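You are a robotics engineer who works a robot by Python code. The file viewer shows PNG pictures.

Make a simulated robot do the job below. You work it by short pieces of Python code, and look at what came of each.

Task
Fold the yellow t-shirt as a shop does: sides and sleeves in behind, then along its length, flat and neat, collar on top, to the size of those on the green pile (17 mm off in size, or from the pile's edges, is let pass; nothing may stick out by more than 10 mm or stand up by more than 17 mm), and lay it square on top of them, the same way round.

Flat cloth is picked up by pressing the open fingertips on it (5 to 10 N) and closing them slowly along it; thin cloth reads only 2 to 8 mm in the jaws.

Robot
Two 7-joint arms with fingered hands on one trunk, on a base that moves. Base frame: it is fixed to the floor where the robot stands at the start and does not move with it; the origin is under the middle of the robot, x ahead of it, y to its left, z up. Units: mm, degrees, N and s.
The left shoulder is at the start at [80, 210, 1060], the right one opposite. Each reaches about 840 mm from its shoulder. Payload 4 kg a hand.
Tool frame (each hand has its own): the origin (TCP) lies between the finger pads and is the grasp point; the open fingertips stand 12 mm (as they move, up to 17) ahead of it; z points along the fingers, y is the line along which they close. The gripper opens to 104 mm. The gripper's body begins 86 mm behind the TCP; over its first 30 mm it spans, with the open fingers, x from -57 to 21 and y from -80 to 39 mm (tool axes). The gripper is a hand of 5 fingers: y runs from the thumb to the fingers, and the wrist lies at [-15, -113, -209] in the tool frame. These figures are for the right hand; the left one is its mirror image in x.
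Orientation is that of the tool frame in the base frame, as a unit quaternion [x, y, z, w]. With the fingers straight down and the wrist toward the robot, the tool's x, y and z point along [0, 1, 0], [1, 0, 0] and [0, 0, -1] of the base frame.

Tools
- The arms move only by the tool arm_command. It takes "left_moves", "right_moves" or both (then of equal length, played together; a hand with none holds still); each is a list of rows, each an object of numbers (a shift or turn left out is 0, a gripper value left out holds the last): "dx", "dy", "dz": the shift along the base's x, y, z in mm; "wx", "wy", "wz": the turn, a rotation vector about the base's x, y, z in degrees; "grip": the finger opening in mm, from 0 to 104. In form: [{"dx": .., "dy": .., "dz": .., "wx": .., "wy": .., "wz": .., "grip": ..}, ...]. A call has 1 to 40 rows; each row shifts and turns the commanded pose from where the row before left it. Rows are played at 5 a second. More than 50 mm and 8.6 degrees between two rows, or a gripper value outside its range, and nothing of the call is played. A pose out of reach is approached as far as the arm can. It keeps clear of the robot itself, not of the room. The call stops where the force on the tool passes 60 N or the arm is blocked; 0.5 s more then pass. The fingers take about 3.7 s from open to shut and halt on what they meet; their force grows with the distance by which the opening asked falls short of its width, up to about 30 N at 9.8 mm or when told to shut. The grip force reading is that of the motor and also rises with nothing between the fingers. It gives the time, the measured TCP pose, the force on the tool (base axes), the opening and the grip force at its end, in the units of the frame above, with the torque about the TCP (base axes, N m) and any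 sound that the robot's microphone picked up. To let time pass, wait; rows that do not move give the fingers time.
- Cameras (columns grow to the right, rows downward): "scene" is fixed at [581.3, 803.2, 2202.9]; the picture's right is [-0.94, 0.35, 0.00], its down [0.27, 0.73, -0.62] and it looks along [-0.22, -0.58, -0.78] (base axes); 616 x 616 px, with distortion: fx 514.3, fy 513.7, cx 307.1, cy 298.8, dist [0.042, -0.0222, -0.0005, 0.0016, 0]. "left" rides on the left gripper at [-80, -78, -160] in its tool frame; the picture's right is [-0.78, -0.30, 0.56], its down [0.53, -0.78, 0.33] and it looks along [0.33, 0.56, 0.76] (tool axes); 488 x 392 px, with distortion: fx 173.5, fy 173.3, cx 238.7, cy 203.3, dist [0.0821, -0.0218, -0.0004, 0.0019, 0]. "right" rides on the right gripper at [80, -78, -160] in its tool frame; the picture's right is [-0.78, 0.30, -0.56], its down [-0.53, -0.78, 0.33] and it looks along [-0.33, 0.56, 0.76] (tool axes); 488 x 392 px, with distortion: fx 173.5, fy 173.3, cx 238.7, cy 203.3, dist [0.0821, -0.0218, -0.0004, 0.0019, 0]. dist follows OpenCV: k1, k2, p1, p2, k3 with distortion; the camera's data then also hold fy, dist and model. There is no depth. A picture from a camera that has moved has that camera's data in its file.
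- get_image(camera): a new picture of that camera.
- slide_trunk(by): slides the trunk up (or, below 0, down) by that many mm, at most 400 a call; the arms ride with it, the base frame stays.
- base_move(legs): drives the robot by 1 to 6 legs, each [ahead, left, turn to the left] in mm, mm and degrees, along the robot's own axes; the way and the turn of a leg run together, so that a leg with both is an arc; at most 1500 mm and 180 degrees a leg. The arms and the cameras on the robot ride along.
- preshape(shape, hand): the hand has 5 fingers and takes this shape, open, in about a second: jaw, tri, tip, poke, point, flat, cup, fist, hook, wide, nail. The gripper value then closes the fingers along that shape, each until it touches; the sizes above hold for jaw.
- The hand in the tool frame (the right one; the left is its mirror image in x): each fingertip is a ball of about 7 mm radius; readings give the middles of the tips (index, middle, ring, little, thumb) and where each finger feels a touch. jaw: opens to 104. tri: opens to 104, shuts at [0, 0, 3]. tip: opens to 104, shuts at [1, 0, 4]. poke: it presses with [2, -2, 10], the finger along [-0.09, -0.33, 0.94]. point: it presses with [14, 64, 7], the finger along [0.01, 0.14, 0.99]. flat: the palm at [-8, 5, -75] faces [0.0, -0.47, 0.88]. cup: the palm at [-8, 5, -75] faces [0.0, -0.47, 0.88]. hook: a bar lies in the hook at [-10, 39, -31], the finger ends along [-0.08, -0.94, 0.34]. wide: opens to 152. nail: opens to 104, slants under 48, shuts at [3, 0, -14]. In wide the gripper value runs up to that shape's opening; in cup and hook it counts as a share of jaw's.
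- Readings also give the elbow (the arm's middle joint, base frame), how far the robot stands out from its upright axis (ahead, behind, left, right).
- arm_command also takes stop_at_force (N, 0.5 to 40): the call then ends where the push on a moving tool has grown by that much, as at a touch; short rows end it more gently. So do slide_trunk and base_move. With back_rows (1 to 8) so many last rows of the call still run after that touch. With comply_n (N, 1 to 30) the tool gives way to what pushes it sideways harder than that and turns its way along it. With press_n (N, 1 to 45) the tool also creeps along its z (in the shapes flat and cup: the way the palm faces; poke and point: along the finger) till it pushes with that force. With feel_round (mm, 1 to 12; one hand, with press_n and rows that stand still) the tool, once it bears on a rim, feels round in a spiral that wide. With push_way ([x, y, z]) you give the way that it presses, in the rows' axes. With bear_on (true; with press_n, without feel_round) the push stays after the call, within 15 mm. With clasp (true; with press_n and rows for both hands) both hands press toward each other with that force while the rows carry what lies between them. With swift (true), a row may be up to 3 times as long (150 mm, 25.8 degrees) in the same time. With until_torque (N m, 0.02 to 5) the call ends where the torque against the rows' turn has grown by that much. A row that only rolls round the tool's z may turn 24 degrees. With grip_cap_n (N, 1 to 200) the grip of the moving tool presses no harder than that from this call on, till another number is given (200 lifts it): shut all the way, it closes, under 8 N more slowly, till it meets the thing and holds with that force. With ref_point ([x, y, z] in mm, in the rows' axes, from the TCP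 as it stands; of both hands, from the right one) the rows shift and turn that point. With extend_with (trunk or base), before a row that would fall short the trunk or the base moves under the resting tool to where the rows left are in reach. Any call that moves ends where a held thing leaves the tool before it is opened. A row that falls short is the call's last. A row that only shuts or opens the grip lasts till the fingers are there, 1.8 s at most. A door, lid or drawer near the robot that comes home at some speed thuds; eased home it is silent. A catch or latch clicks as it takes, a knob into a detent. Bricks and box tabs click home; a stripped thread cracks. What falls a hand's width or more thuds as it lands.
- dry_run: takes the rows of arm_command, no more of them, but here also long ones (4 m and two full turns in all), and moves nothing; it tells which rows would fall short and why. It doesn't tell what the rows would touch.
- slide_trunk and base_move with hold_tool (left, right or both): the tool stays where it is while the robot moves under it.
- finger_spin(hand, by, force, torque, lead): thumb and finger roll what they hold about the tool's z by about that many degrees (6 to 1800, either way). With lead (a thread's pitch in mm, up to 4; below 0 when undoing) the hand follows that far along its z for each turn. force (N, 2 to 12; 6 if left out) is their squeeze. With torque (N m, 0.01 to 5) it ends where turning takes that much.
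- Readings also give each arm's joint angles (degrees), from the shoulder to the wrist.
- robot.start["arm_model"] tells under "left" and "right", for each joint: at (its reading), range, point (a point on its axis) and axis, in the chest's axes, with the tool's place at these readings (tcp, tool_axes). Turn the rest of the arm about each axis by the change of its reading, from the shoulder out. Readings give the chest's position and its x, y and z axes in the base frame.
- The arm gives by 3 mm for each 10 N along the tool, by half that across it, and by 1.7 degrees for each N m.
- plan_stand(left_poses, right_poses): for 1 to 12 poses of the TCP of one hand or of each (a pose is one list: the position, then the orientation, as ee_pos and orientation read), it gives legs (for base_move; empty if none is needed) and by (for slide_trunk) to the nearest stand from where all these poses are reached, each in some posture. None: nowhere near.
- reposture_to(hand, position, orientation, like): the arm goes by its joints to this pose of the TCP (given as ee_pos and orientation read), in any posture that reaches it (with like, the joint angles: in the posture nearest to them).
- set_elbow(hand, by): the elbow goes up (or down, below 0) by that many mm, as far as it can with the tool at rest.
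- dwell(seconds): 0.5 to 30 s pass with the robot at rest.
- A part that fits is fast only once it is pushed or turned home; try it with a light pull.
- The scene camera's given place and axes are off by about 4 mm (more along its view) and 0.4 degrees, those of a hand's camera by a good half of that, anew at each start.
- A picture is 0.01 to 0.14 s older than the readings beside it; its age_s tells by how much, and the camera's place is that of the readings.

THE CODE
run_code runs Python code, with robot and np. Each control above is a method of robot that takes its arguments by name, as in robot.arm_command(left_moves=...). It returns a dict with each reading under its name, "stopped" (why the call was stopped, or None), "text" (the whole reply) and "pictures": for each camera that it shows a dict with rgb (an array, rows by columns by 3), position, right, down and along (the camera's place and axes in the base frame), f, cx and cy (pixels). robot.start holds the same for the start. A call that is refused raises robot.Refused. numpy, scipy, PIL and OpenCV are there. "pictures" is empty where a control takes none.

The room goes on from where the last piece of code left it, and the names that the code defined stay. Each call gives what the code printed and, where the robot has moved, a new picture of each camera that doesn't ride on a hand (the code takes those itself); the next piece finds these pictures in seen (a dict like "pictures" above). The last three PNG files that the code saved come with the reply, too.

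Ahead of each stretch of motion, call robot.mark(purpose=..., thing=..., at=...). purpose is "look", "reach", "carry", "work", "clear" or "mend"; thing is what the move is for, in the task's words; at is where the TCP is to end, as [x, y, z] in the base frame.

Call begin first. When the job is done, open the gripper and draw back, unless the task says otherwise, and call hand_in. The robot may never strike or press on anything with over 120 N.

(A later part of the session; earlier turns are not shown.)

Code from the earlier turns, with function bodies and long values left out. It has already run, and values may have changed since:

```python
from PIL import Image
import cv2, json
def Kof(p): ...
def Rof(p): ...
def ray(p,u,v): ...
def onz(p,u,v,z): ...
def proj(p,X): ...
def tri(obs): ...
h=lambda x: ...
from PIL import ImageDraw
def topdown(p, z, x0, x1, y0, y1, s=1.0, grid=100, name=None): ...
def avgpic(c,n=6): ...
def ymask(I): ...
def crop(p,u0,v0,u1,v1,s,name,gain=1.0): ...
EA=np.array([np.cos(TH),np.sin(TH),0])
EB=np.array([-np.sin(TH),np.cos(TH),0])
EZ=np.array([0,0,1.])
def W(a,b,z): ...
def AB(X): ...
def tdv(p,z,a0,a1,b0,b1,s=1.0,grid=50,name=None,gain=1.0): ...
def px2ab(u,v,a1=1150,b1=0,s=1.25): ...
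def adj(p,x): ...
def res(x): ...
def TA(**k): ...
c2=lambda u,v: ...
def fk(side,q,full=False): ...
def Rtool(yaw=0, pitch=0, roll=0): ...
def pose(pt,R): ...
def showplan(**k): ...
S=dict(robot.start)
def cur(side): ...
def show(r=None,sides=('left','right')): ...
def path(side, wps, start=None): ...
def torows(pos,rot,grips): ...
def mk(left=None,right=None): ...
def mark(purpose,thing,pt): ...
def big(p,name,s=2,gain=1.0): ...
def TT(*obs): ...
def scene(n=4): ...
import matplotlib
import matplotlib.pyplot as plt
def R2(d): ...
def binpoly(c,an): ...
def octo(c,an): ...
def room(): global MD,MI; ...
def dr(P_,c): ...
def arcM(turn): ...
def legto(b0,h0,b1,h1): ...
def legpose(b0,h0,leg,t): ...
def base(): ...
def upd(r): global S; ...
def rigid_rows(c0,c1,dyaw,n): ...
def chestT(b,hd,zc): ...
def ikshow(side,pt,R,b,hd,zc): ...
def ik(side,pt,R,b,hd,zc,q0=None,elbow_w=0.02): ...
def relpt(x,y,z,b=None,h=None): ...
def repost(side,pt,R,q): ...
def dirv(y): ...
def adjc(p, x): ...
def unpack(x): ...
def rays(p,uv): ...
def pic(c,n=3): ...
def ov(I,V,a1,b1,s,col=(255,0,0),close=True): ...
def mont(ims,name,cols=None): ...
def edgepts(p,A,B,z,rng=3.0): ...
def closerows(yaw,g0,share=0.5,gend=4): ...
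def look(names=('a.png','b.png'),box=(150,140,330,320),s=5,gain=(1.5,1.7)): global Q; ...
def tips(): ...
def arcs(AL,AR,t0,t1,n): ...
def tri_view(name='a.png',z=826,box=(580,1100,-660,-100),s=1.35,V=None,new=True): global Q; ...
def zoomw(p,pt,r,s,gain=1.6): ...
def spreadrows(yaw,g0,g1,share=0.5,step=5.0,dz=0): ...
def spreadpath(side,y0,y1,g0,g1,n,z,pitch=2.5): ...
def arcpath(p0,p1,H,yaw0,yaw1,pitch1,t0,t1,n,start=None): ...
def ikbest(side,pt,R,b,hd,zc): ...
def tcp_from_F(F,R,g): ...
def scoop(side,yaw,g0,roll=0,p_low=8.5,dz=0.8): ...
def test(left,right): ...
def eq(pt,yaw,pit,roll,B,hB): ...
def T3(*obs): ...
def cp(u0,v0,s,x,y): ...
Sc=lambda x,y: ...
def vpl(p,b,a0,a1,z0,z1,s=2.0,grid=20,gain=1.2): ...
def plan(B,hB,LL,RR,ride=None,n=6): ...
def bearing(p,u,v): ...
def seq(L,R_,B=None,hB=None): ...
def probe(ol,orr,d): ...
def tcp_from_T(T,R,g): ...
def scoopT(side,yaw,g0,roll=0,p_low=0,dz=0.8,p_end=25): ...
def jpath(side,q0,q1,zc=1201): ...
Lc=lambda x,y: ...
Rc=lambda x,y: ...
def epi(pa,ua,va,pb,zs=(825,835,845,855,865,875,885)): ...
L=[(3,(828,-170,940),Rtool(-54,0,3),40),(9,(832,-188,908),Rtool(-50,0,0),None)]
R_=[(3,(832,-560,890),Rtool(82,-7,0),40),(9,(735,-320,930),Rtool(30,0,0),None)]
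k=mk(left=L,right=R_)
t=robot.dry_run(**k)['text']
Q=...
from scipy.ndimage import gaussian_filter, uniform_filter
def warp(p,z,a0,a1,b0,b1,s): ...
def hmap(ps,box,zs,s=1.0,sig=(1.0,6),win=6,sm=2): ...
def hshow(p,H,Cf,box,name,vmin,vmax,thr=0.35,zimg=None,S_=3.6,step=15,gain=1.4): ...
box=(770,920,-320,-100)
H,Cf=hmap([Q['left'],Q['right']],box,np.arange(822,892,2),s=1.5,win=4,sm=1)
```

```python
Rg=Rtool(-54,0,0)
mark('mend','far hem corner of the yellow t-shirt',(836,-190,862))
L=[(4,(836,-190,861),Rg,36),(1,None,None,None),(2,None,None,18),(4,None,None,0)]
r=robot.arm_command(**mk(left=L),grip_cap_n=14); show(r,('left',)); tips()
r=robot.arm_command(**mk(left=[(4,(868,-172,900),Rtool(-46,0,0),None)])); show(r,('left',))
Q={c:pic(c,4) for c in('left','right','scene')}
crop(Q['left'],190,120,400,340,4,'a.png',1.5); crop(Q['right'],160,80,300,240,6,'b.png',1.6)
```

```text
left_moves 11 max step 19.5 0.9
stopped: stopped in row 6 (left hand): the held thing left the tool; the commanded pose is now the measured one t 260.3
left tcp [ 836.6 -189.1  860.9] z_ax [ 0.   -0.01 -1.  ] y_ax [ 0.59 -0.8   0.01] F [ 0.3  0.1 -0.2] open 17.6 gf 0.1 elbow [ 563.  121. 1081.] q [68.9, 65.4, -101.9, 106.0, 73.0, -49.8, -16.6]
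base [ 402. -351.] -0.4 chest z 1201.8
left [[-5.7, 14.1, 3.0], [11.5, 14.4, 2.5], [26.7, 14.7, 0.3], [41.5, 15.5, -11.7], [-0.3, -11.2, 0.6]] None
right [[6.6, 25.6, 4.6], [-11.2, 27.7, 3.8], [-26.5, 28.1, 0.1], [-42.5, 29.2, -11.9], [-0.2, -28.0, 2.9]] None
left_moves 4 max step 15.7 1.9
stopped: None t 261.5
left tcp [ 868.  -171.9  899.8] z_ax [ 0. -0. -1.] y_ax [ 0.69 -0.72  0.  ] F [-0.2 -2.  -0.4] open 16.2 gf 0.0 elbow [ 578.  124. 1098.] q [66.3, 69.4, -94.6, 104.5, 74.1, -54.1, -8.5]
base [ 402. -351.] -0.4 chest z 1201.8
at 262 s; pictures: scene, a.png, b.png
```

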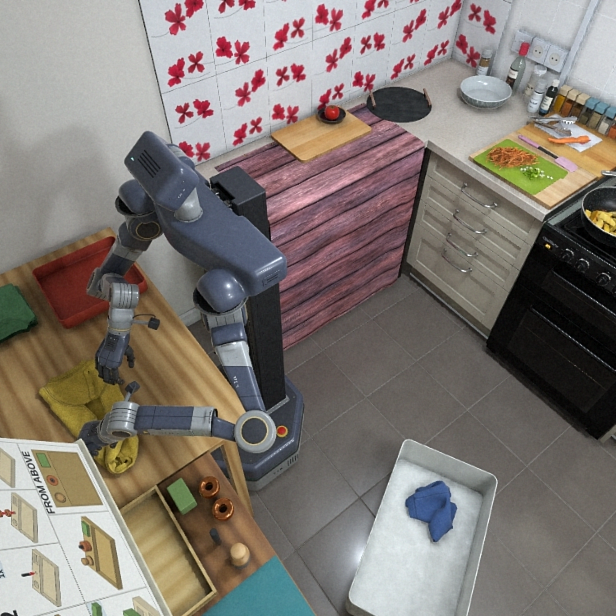

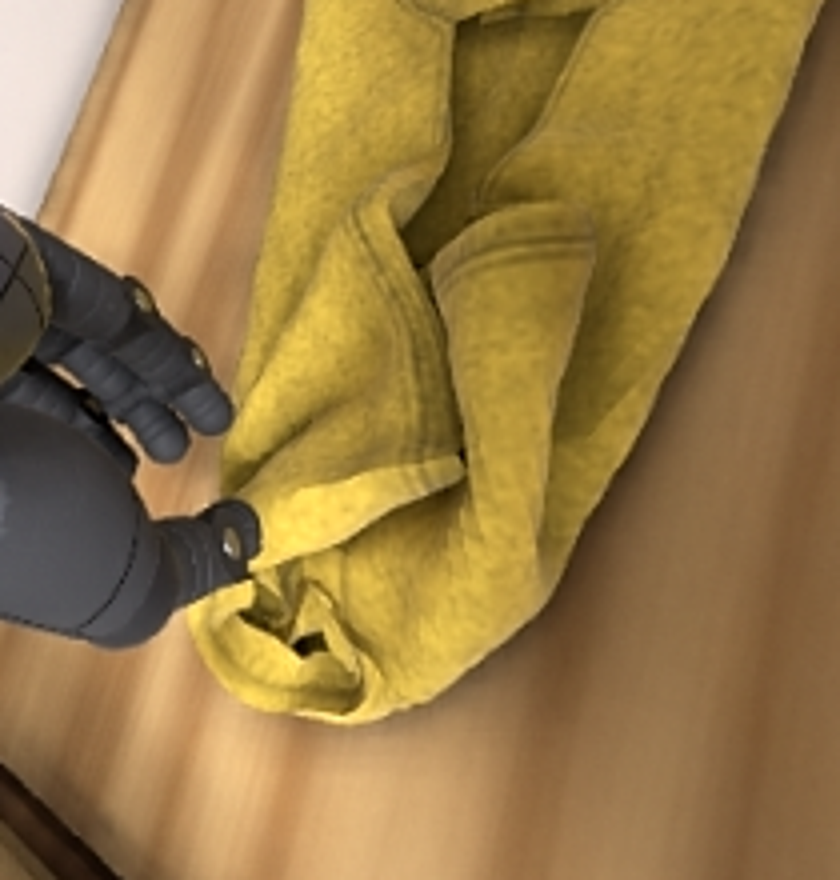

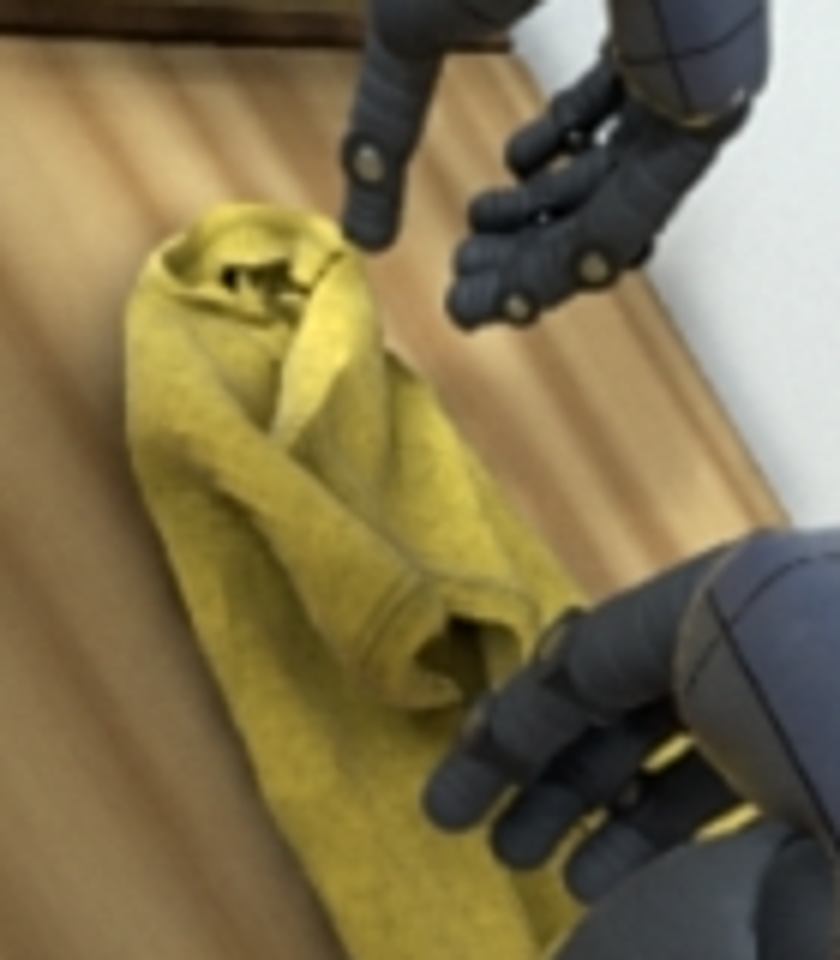

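```python
def shut(side,cap=14,n=3):
    for i in range(3):
        r=robot.arm_command(**{side+'_moves':[dict(grip=0.)]+[{}]*(n-1)},grip_cap_n=cap); upd(r)
        if S[side+'_finger_force']>0.6*cap or not r['stopped']: break
    show(r,(side,)); return r
Rg=Rtool(-54,0,0)
L=[(3,(838,-186,888),Rg,32),(3,(836,-188,859),Rg,None),(1,None,None,None)]
r=robot.arm_command(**mk(left=L)); show(r,('left',))
shut('left'); tips()
Q={c:pic(c,4) for c in('left','right')}
crop(Q['left'],190,140,360,320,5,'a.png',1.5); crop(Q['right'],160,80,300,240,6,'b.png',1.6)
```

```text
left_moves 7 max step 15.6 2.6
stopped: None t 263.2
left tcp [ 835.4 -188.3  859.4] z_ax [ 0. -0. -1.] y_ax [ 0.59 -0.81  0.  ] F [-0.8  0.6 -0.8] open 29.9 gf 0.1 elbow [ 562.  121. 1079.] q [69.0, 64.8, -101.8, 105.8, 72.8, -50.5, -17.0]
base [ 402. -351.] -0.4 chest z 1202.6
stopped: None t 265.3
left tcp [ 836.1 -188.4  858.9] z_ax [ 0. -0. -1.] y_ax [ 0.59 -0.81  0.  ] F [-0.9  0.1 -1.1] open 0.0 gf 14.2 elbow [ 563.  120. 1078.] q [68.9, 64.8, -101.8, 105.7, 72.8, -50.4, -17.1]
base [ 402. -351.] -0.4 chest z 1202.6
left [[-8.0, 1.9, 4.7], [11.4, 0.8, 4.1], [28.6, 0.4, 0.7], [41.9, 1.1, -11.9], [-0.9, -9.0, 4.1]] None
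right [[6.6, 25.6, 4.6], [-11.2, 27.7, 3.8], [-26.5, 28.1, 0.1], [-42.5, 29.2, -11.9], [-0.2, -28.0, 2.9]] None
at 265 s; pictures: scene, a.png, b.png
```

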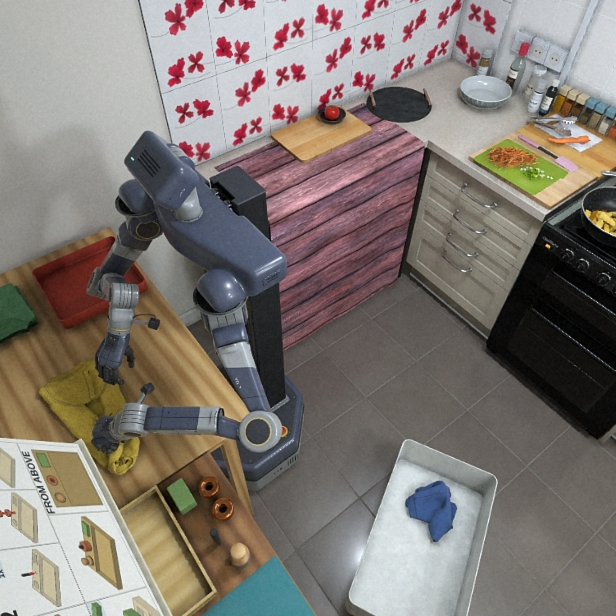

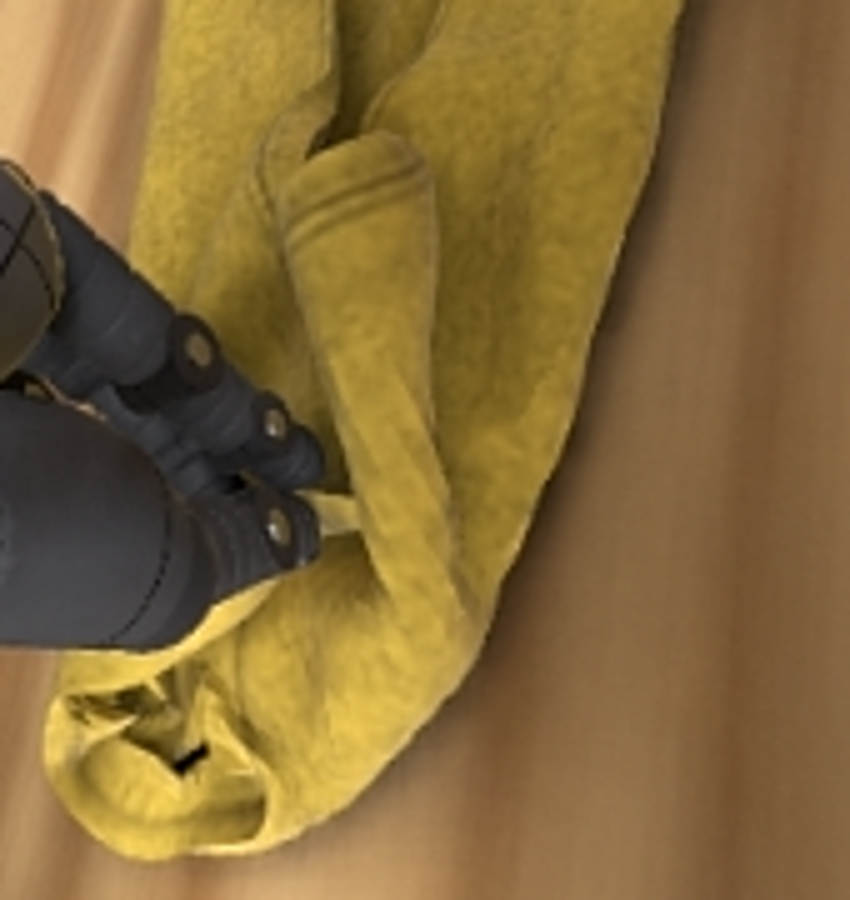

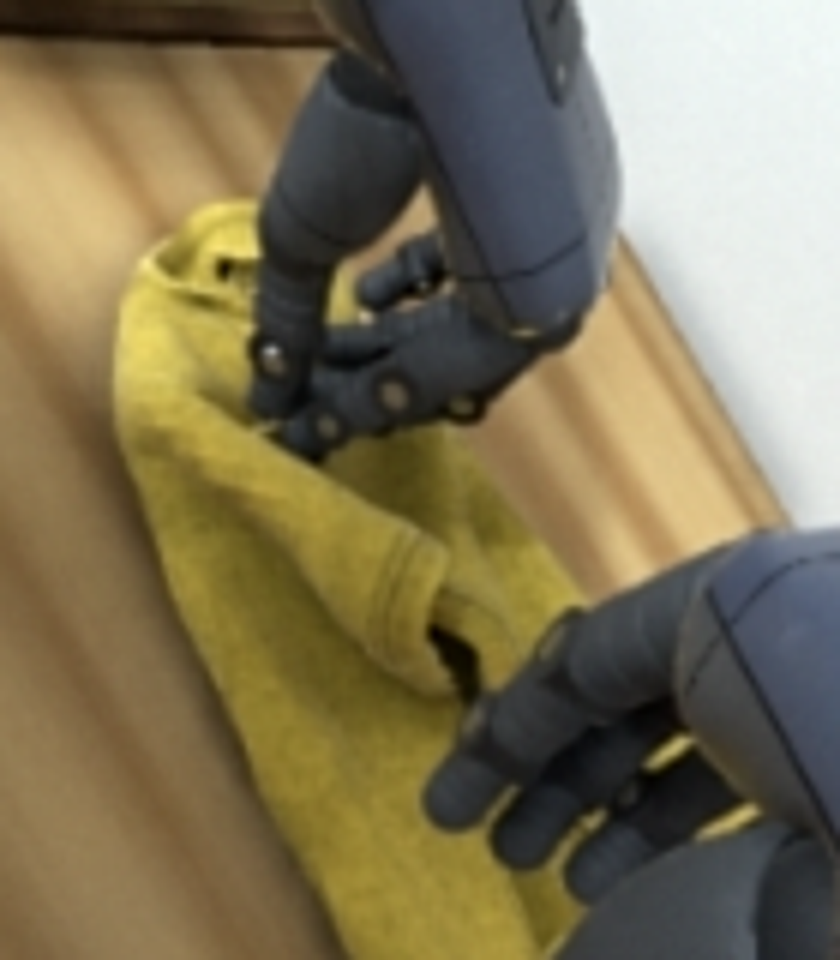

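```python
mark('mend','far hem corner of the yellow t-shirt',(930,-125,885))
r=robot.arm_command(**mk(left=[(3,(862,-172,893),Rtool(-47,0,0),None),(4,(930,-125,885),Rtool(-28,0,0),None)])); show(r,('left',))
tri_view('a.png',z=835,box=(720,1020,-420,-40),s=2)
crop(Q['left'],170,100,440,350,4,'b.png',1.4)
```

```text
left_moves 7 max step 25.8 4.8
stopped: None t 267.6
left tcp [ 930.1 -124.9  884.7] z_ax [ 0. -0. -1.] y_ax [ 0.88 -0.47  0.  ] F [-1.  -1.1 -1.2] open 0.0 gf 13.7 elbow [ 590.  116. 1090.] q [63.3, 68.0, -92.3, 94.5, 64.7, -52.5, 5.1]
base [ 402. -351.] -0.4 chest z 1201.6
at 268 s; pictures: scene, a.png, b.png
```

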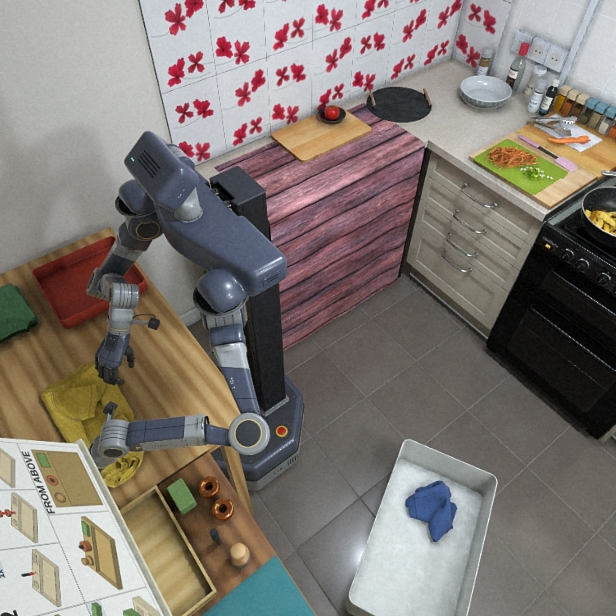

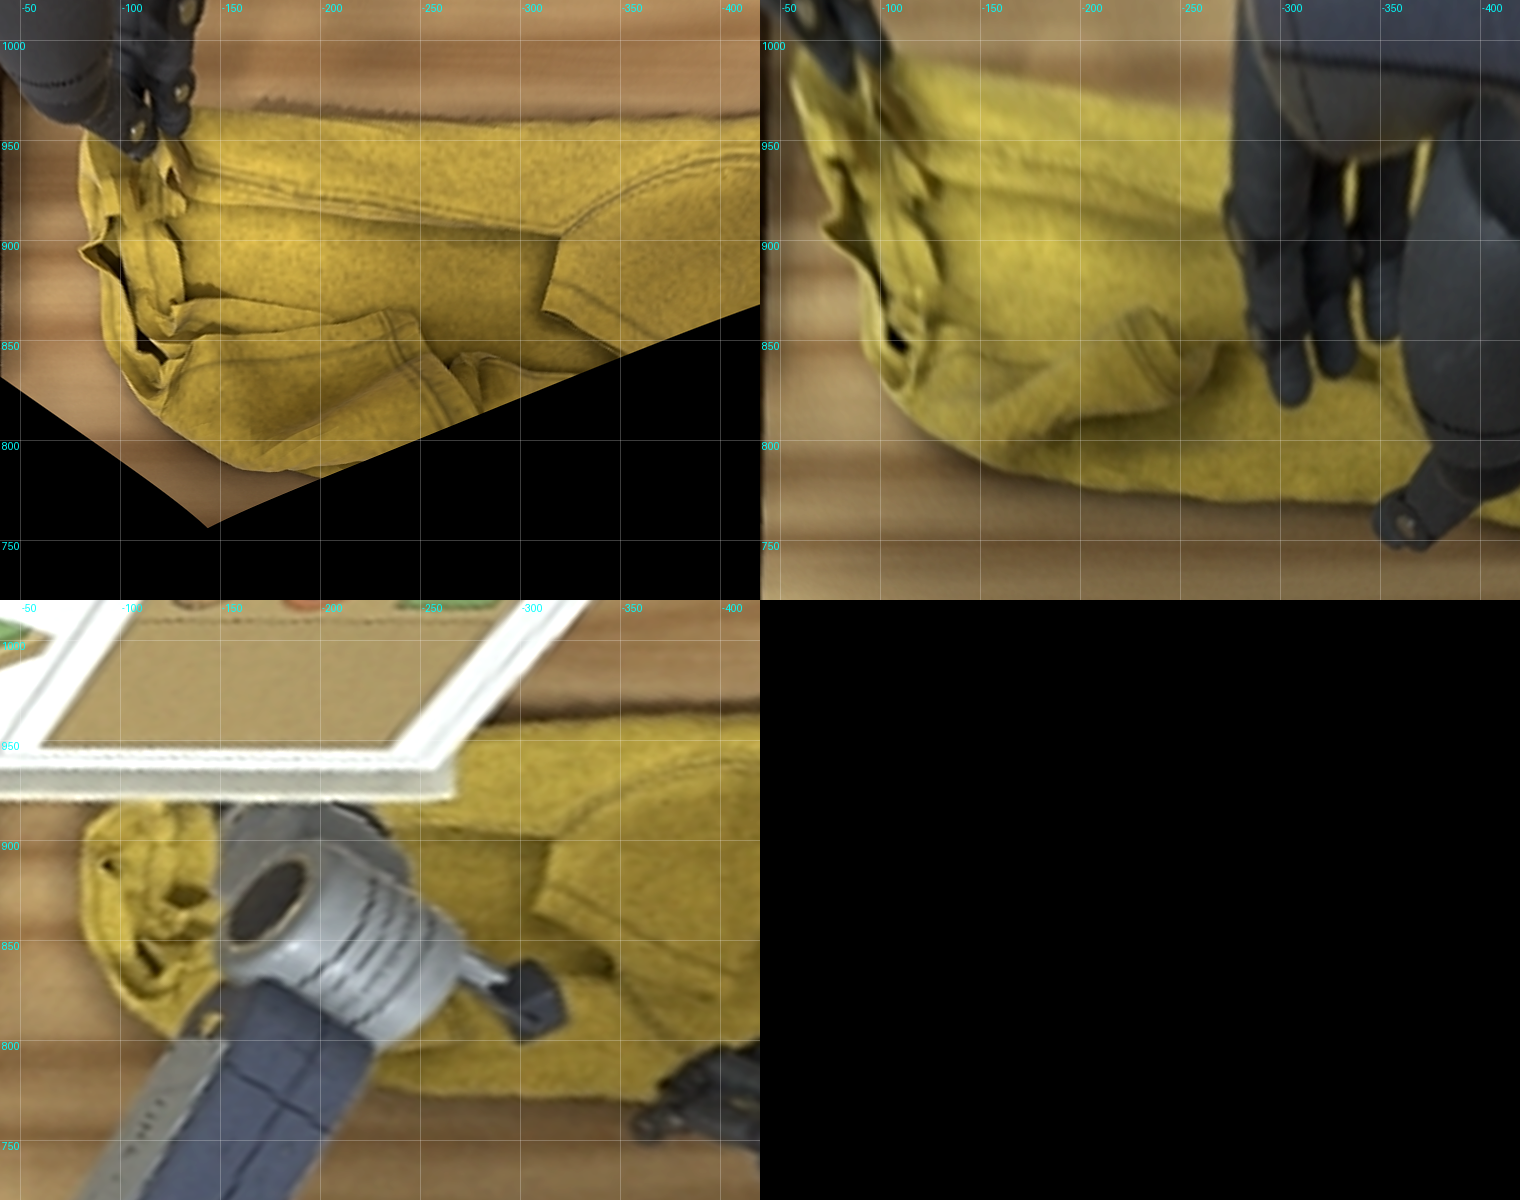

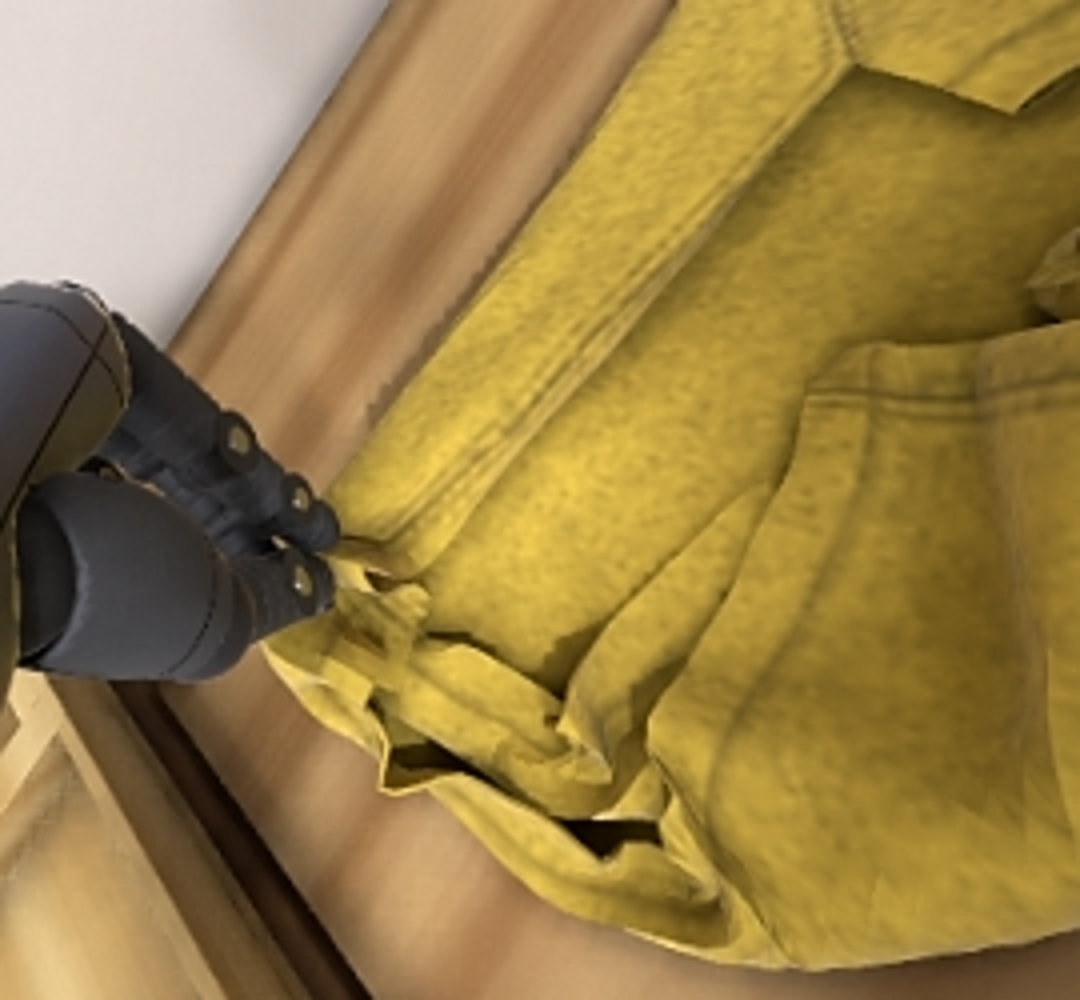

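```python
Q={c:pic(c,6) for c in('left','right','scene')}
box=(770,900,-310,-140)
H,Cf=hmap([Q['left'],Q['right']],box,np.arange(822,892,2),s=1.5,win=4,sm=1)
hshow(Q['left'],H,Cf,box,'a.png',822,890,thr=0.4,zimg=850,step=10,S_=4.6)
crop(Q['right'],170,100,280,225,8,'b.png',1.6); crop(Q['left'],340,130,488,330,5,'c.png',1.6)
```

```text
at 268 s; pictures: a.png, b.png, c.png
```

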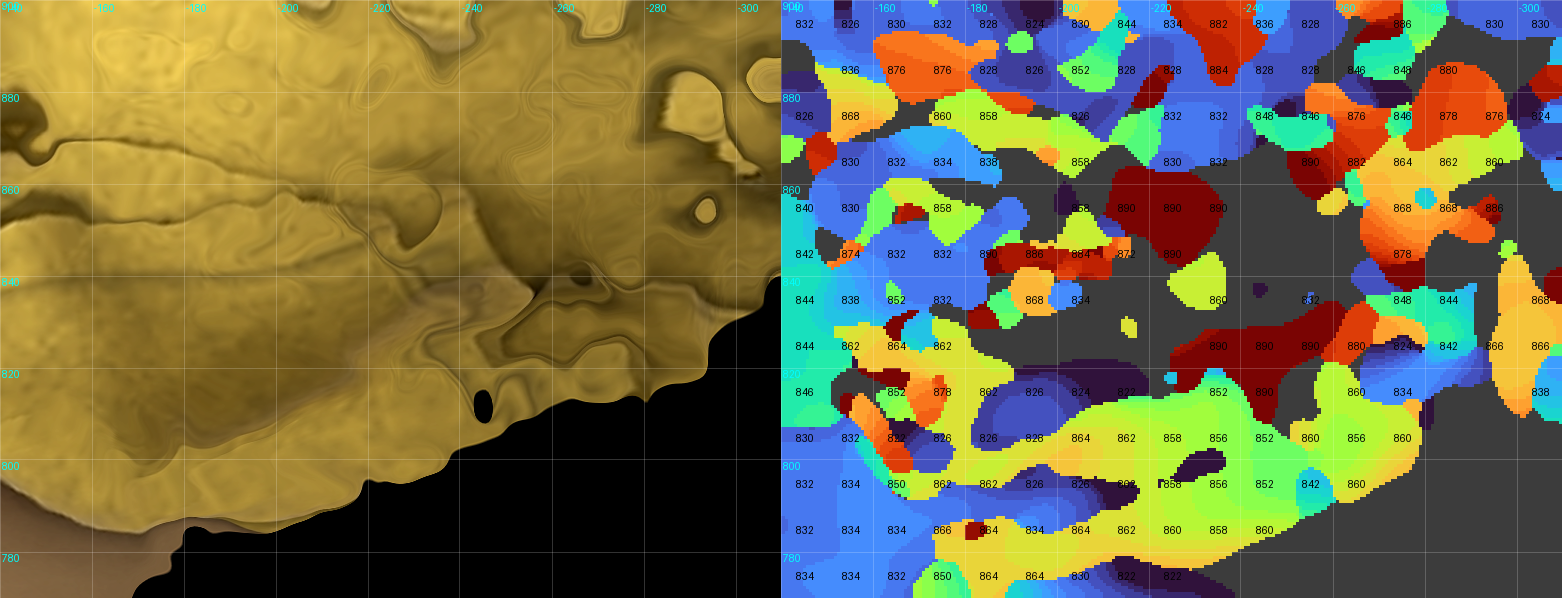

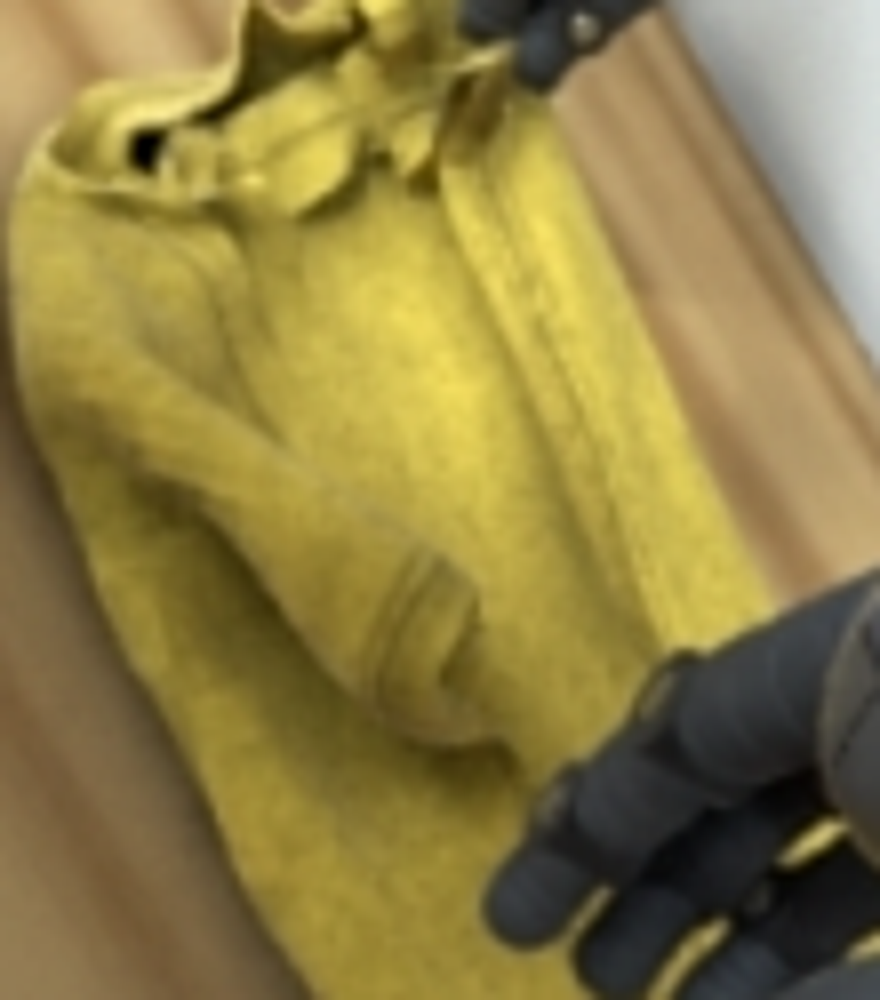

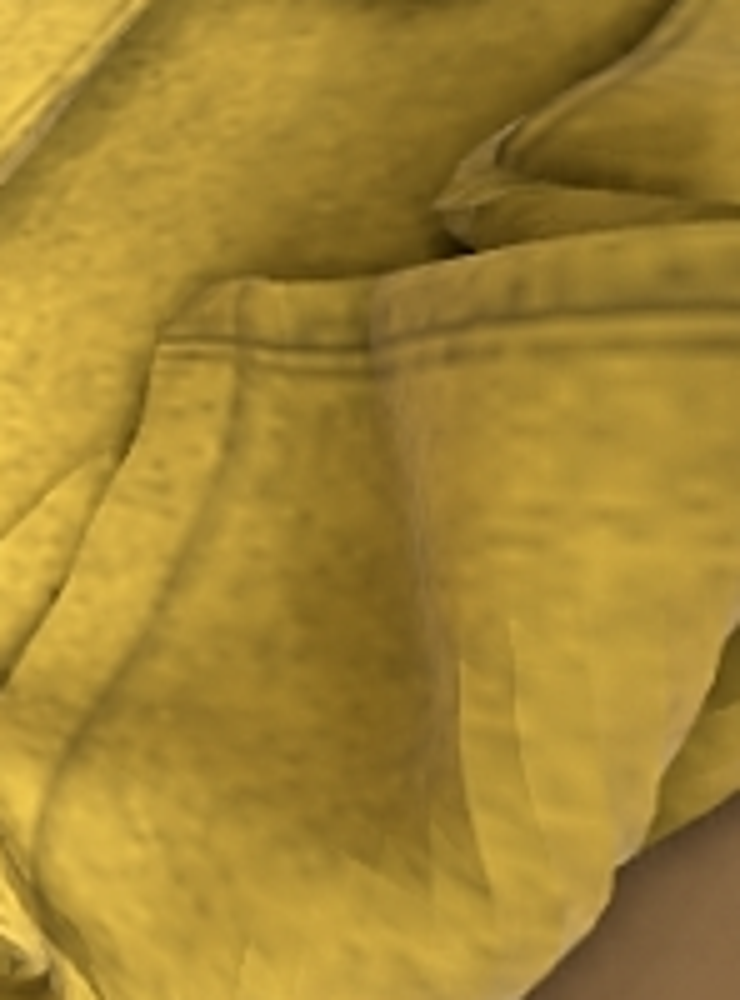

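```python
for yl_,pl_,yr_ in ((-28,(930,-125,885),20),(-28,(955,-120,870),20),(-40,(955,-120,870),25),(-28,(955,-120,870),35)):
    L=[(4,pl_,Rtool(yl_,0,0),None),(5,None,None,None)]
    R_=[(5,(845,-232,905),Rtool(yr_,0,0),30),(4,(855,-222,838),Rtool(yr_,0,0),None)]
    test(L,R_)
```

```text
left_moves 9 max step 0.1 0.0
right_moves 9 max step 40.6 2.0
every row is in reach

left_moves 9 max step 10.5 0.0
right_moves 9 max step 40.6 2.0
every row is in reach

left_moves 9 max step 10.5 3.0
right_moves 9 max step 40.6 1.0
every row is in reach

left_moves 9 max step 10.5 0.0
right_moves 9 max step 40.6 1.0
every row is in reach
at 268 s; pictures: scene
```

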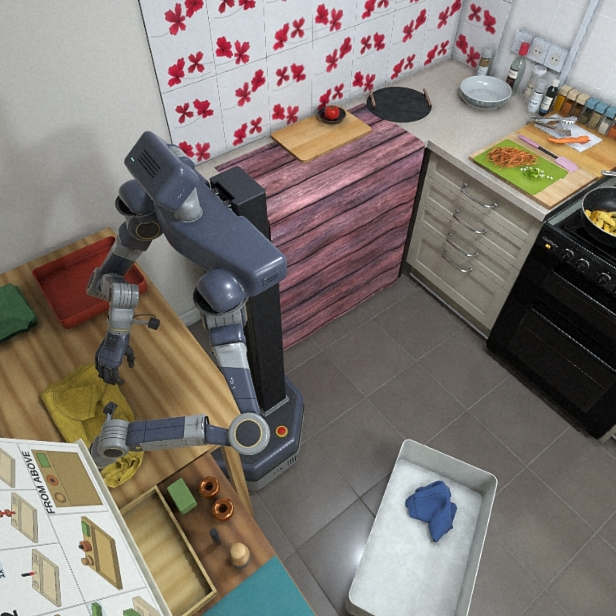

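```python
mark('mend','near hem corner of the yellow t-shirt',(855,-222,838))
r=robot.arm_command(**mk(right=[(6,(850,-228,900),Rtool(18,0,0),32)])); show(r,('right',))
Q={c:pic(c,5) for c in('left','right')}
for c in Q: print(c,np.round(AB(np.array(Q[c]['position'])),0))
crop(Q['right'],170,140,300,310,6,'a.png',1.7); crop(Q['left'],300,110,488,330,5,'b.png',1.6)
```

```text
right_moves 6 max step 30.7 2.0
stopped: None t 269.3
right tcp [ 849.7 -227.2  900.3] z_ax [-0.  0. -1.] y_ax [ 0.95  0.31 -0.  ] F [ 0.3 -0.8  0.1] open 32.8 gf 0.1 elbow [ 701. -555. 1000.] q [-6.5, 49.2, -64.1, 89.5, 14.5, -88.5, 55.4]
base [ 402. -351.] -0.4 chest z 1202.7
left [ 828. -162. 1044.]
right [ 756. -177. 1062.]
at 269 s; pictures: scene, a.png, b.png
```

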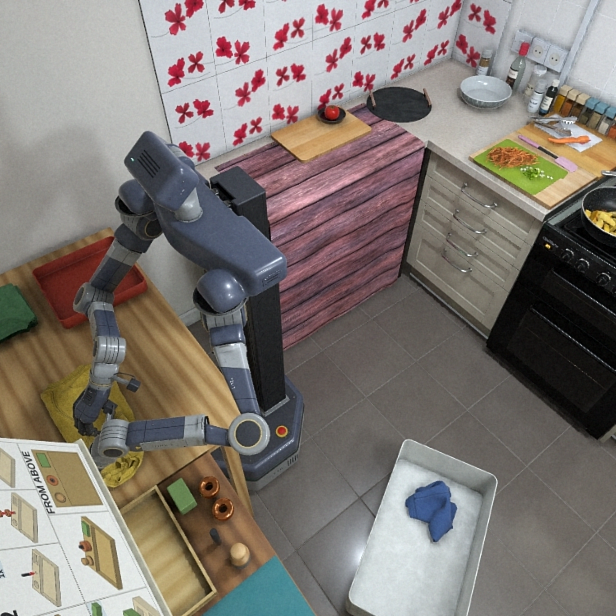

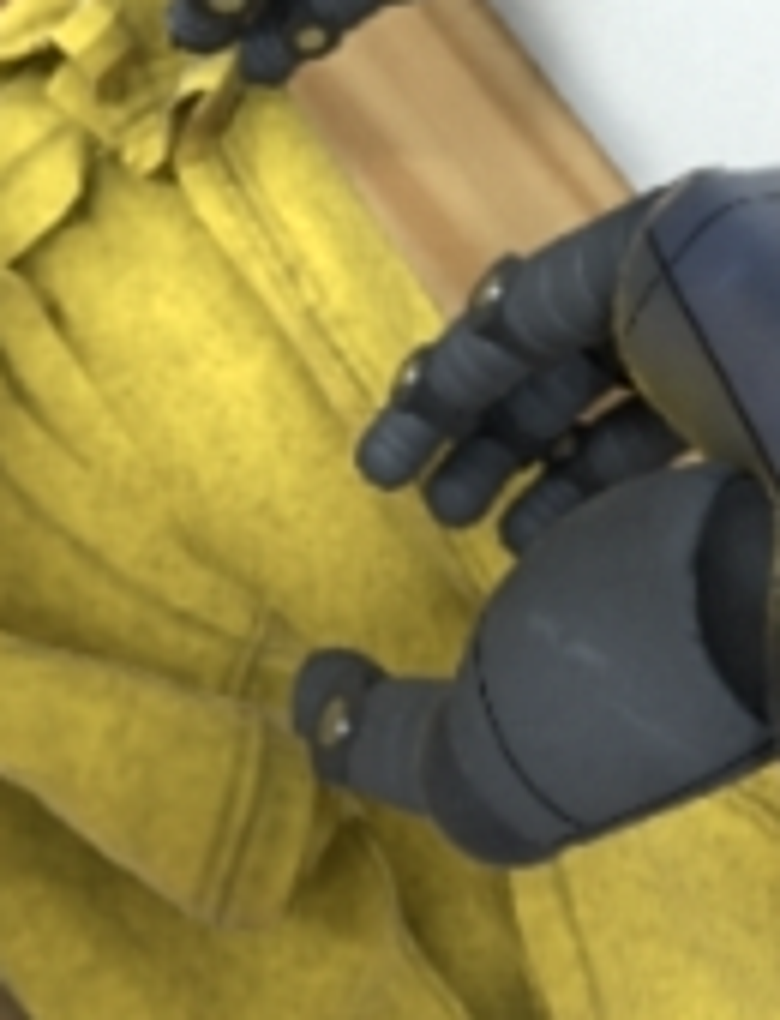

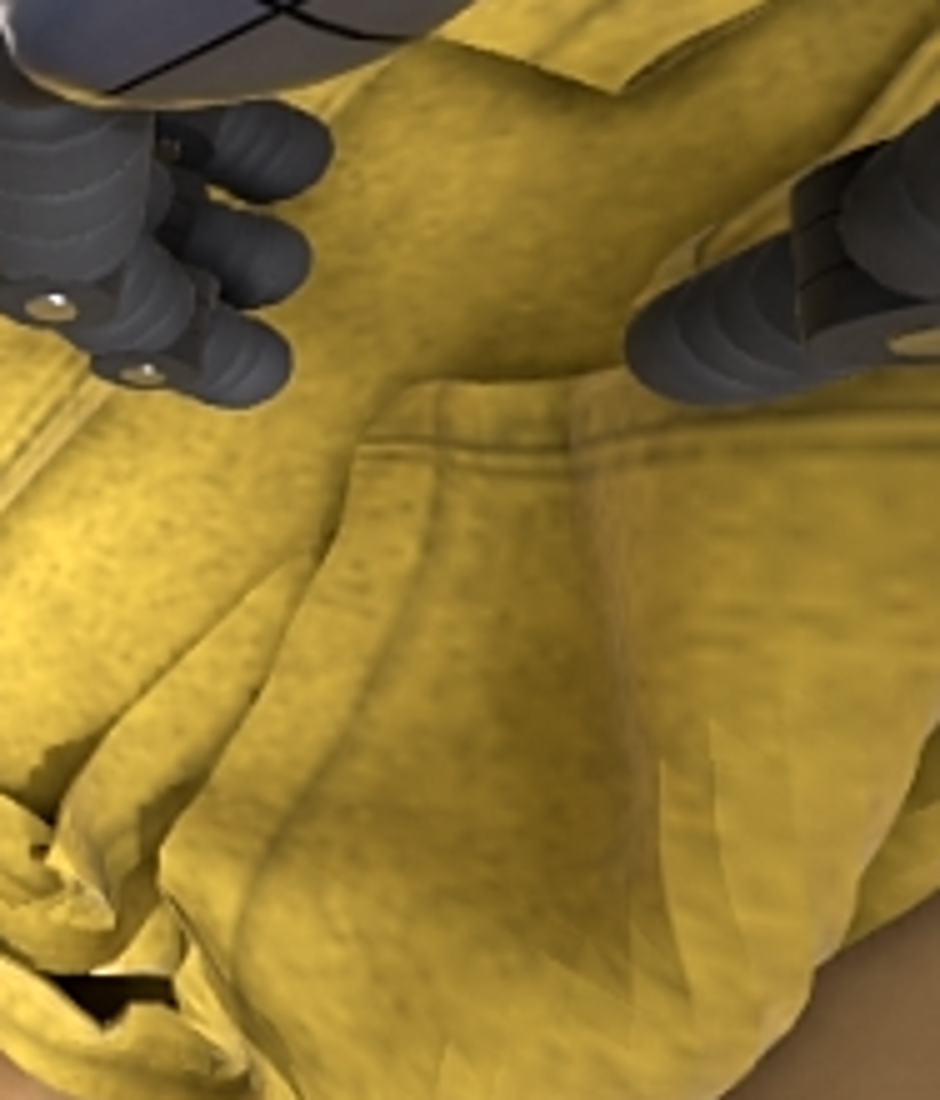

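```python
Lc=lambda x,y:(Q['left'],*cp(300,110,5,x,y)); Rc=lambda x,y:(Q['right'],*cp(170,140,6,x,y))
print('seam at hem edge',T3(Lc(357,450),Rc(266,608)))
print('seam x hem line',T3(Lc(436,452),Rc(252,645)))
print('seam at crest',T3(Lc(590,455),Rc(250,715)))
box=(800,910,-290,-140)
H,Cf=hmap([Q['left'],Q['right']],box,np.arange(818,892,2),s=1.5,win=4,sm=1)
hshow(Q['left'],H,Cf,box,'a.png',822,890,thr=0.4,zimg=835,step=10,S_=5)
```

```text
seam at hem edge (array([ 865., -232.,  829.]), [0.1, 0.1])
seam x hem line (array([ 853., -234.,  835.]), [0.6, 0.6])
seam at crest (array([ 836., -238.,  850.]), [1.0, 1.0])
at 269 s; pictures: a.png
```

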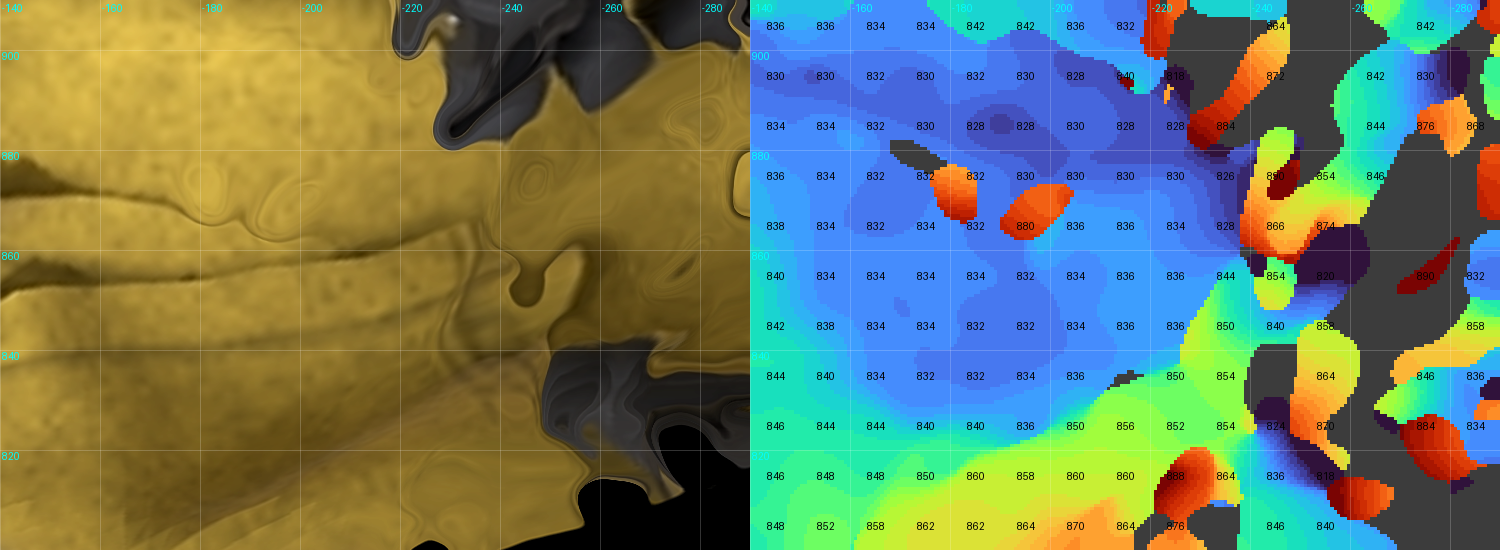

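```python
Rg=Rtool(10,0,0)
r=robot.arm_command(**mk(right=[(3,(858,-222,862),Rg,28),(3,(858,-222,837.5),Rg,None),(1,None,None,None)]),stop_at_force=6); show(r,('right',))
r=robot.arm_command(right_moves=closerows(10,28,share=0.35),grip_cap_n=14); show(r,('right',))
if S['right_finger_force']<8: shut('right')
tips()
Q={c:pic(c,4) for c in('left','right')}
crop(Q['right'],170,160,300,310,6,'a.png',1.7); crop(Q['left'],300,110,488,330,5,'b.png',1.6)
```

```text
right_moves 7 max step 15.2 2.7
stopped: None t 272.5
right tcp [ 858.2 -223.   837. ] z_ax [ 0. -0. -1.] y_ax [0.98 0.18 0.  ] F [-0.5 -0.5  1.4] open 27.7 gf 0.0 elbow [ 686. -547.  985.] q [-9.4, 45.0, -66.5, 80.4, 7.6, -83.0, 64.5]
base [ 402. -351.] -0.4 chest z 1202.3
stopped: None t 274.9
right tcp [ 866.6 -221.5  837.3] z_ax [-0. -0. -1.] y_ax [ 0.98  0.18 -0.  ] F [-0.9 -0.1  1.2] open 0.0 gf 13.8 elbow [ 689. -545.  988.] q [-9.9, 45.9, -65.8, 78.7, 8.2, -82.0, 63.8]
base [ 402. -351.] -0.4 chest z 1202.3
left [[-8.0, 1.9, 4.7], [11.4, 0.8, 4.1], [28.6, 0.4, 0.7], [41.9, 1.1, -11.9], [-0.9, -9.0, 4.1]] None
right [[5.2, 1.9, 4.2], [-11.6, 1.8, 3.9], [-27.4, 0.2, -0.3], [-43.1, 2.1, -12.1], [-2.9, -4.2, 3.3]] None
at 275 s; pictures: scene, a.png, b.png
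```

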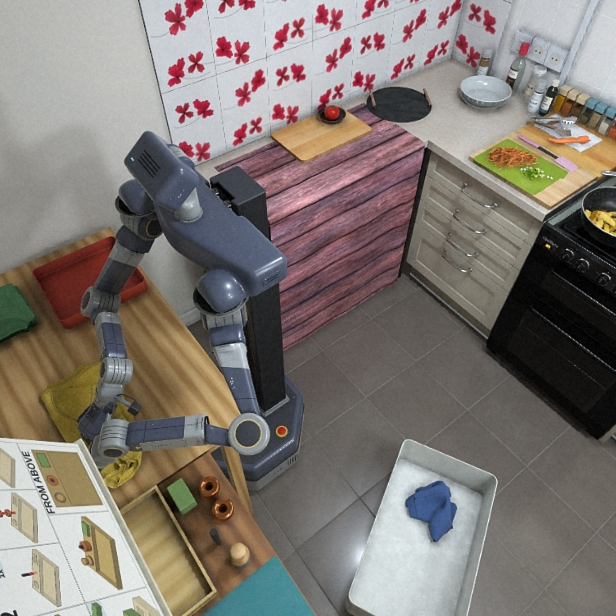

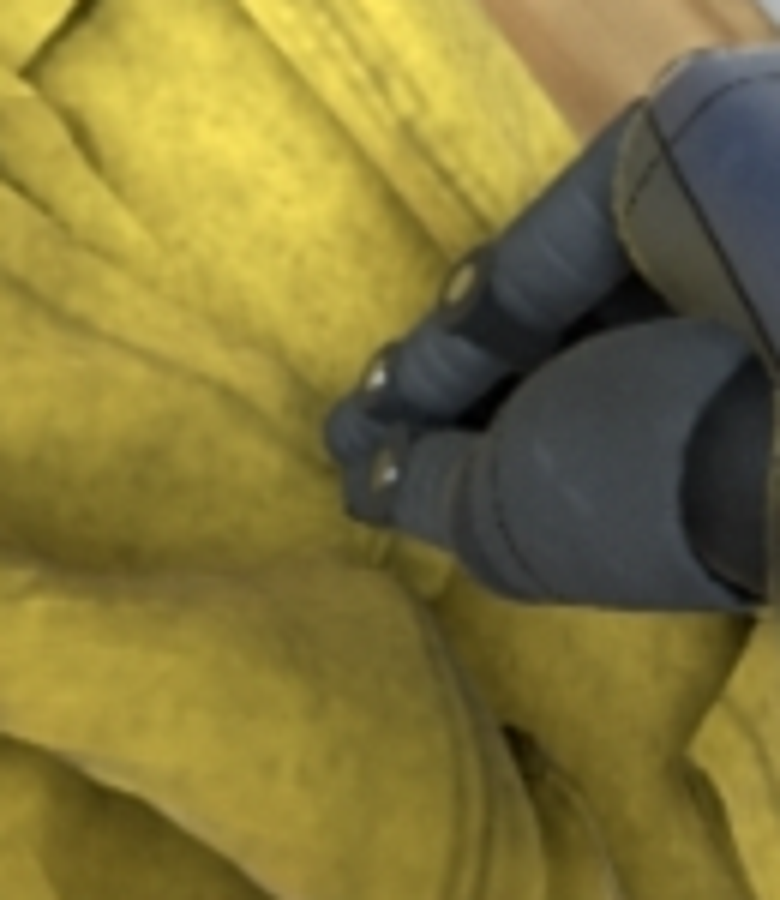

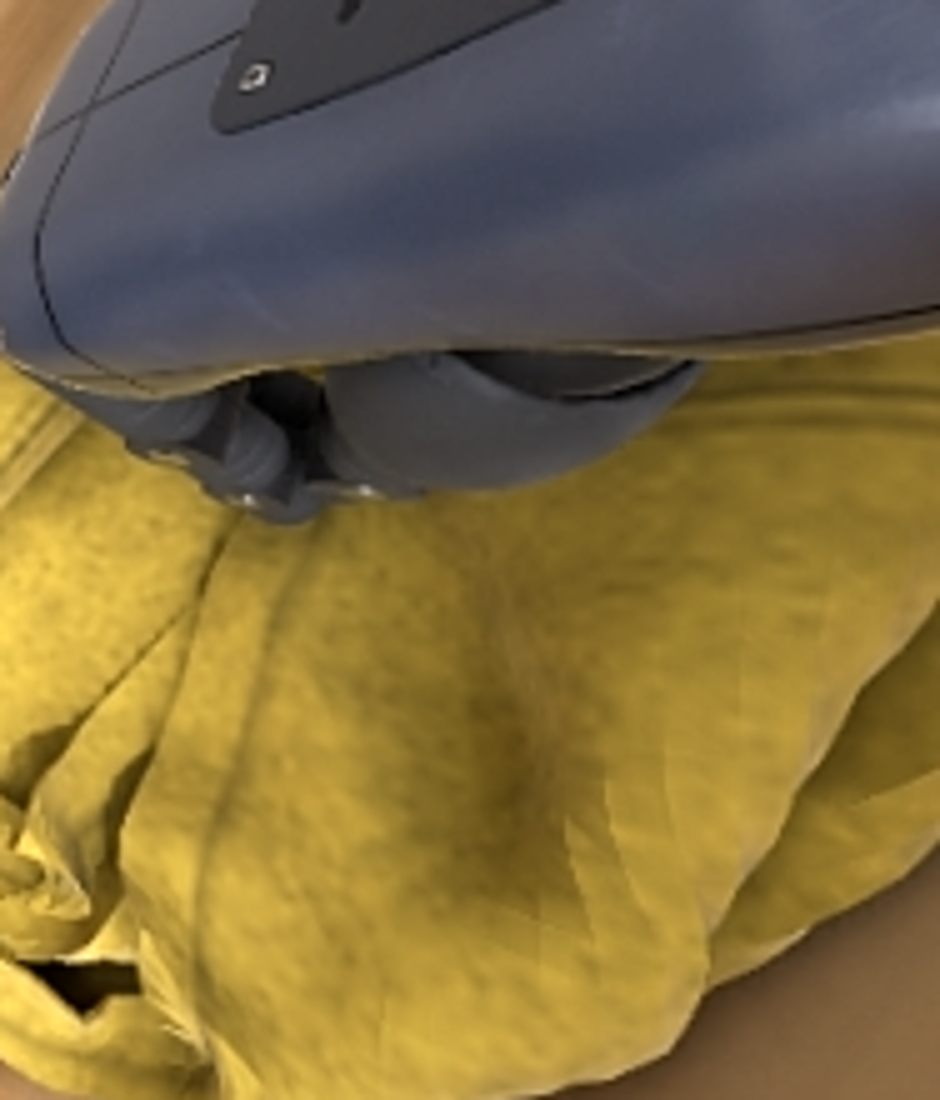

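```python
Rg=Rtool(15,0,0)
mark('mend','near hem corner of the yellow t-shirt',(820,-238,855))
r=robot.arm_command(**mk(right=[(3,(860,-224,893),Rtool(12,0,0),None),(3,(822,-238,900),Rg,48),(1,None,None,None)])); show(r,('right',))
Q={c:pic(c,4) for c in('left','right')}
box=(770,900,-300,-150)
H,Cf=hmap([Q['left'],Q['right']],box,np.arange(818,892,2),s=1.5,win=4,sm=1)
hshow(Q['right'],H,Cf,box,'a.png',822,890,thr=0.4,zimg=845,step=10,S_=5)
crop(Q['right'],150,140,300,310,6,'b.png',1.7); crop(Q['left'],300,110,488,330,5,'c.png',1.6)
```

```text
right_moves 7 max step 25.4 1.0
stopped: None t 276.7
right tcp [ 822.4 -237.4  899.4] z_ax [ 0. -0. -1.] y_ax [0.97 0.25 0.  ] F [-0.5 -1.3  0.9] open 47.2 gf 0.1 elbow [ 692. -557.  990.] q [-6.4, 46.5, -65.9, 94.9, 10.8, -94.0, 60.2]
base [ 402. -351.] -0.4 chest z 1202.2
at 277 s; pictures: scene, a.png, b.png, c.png
```

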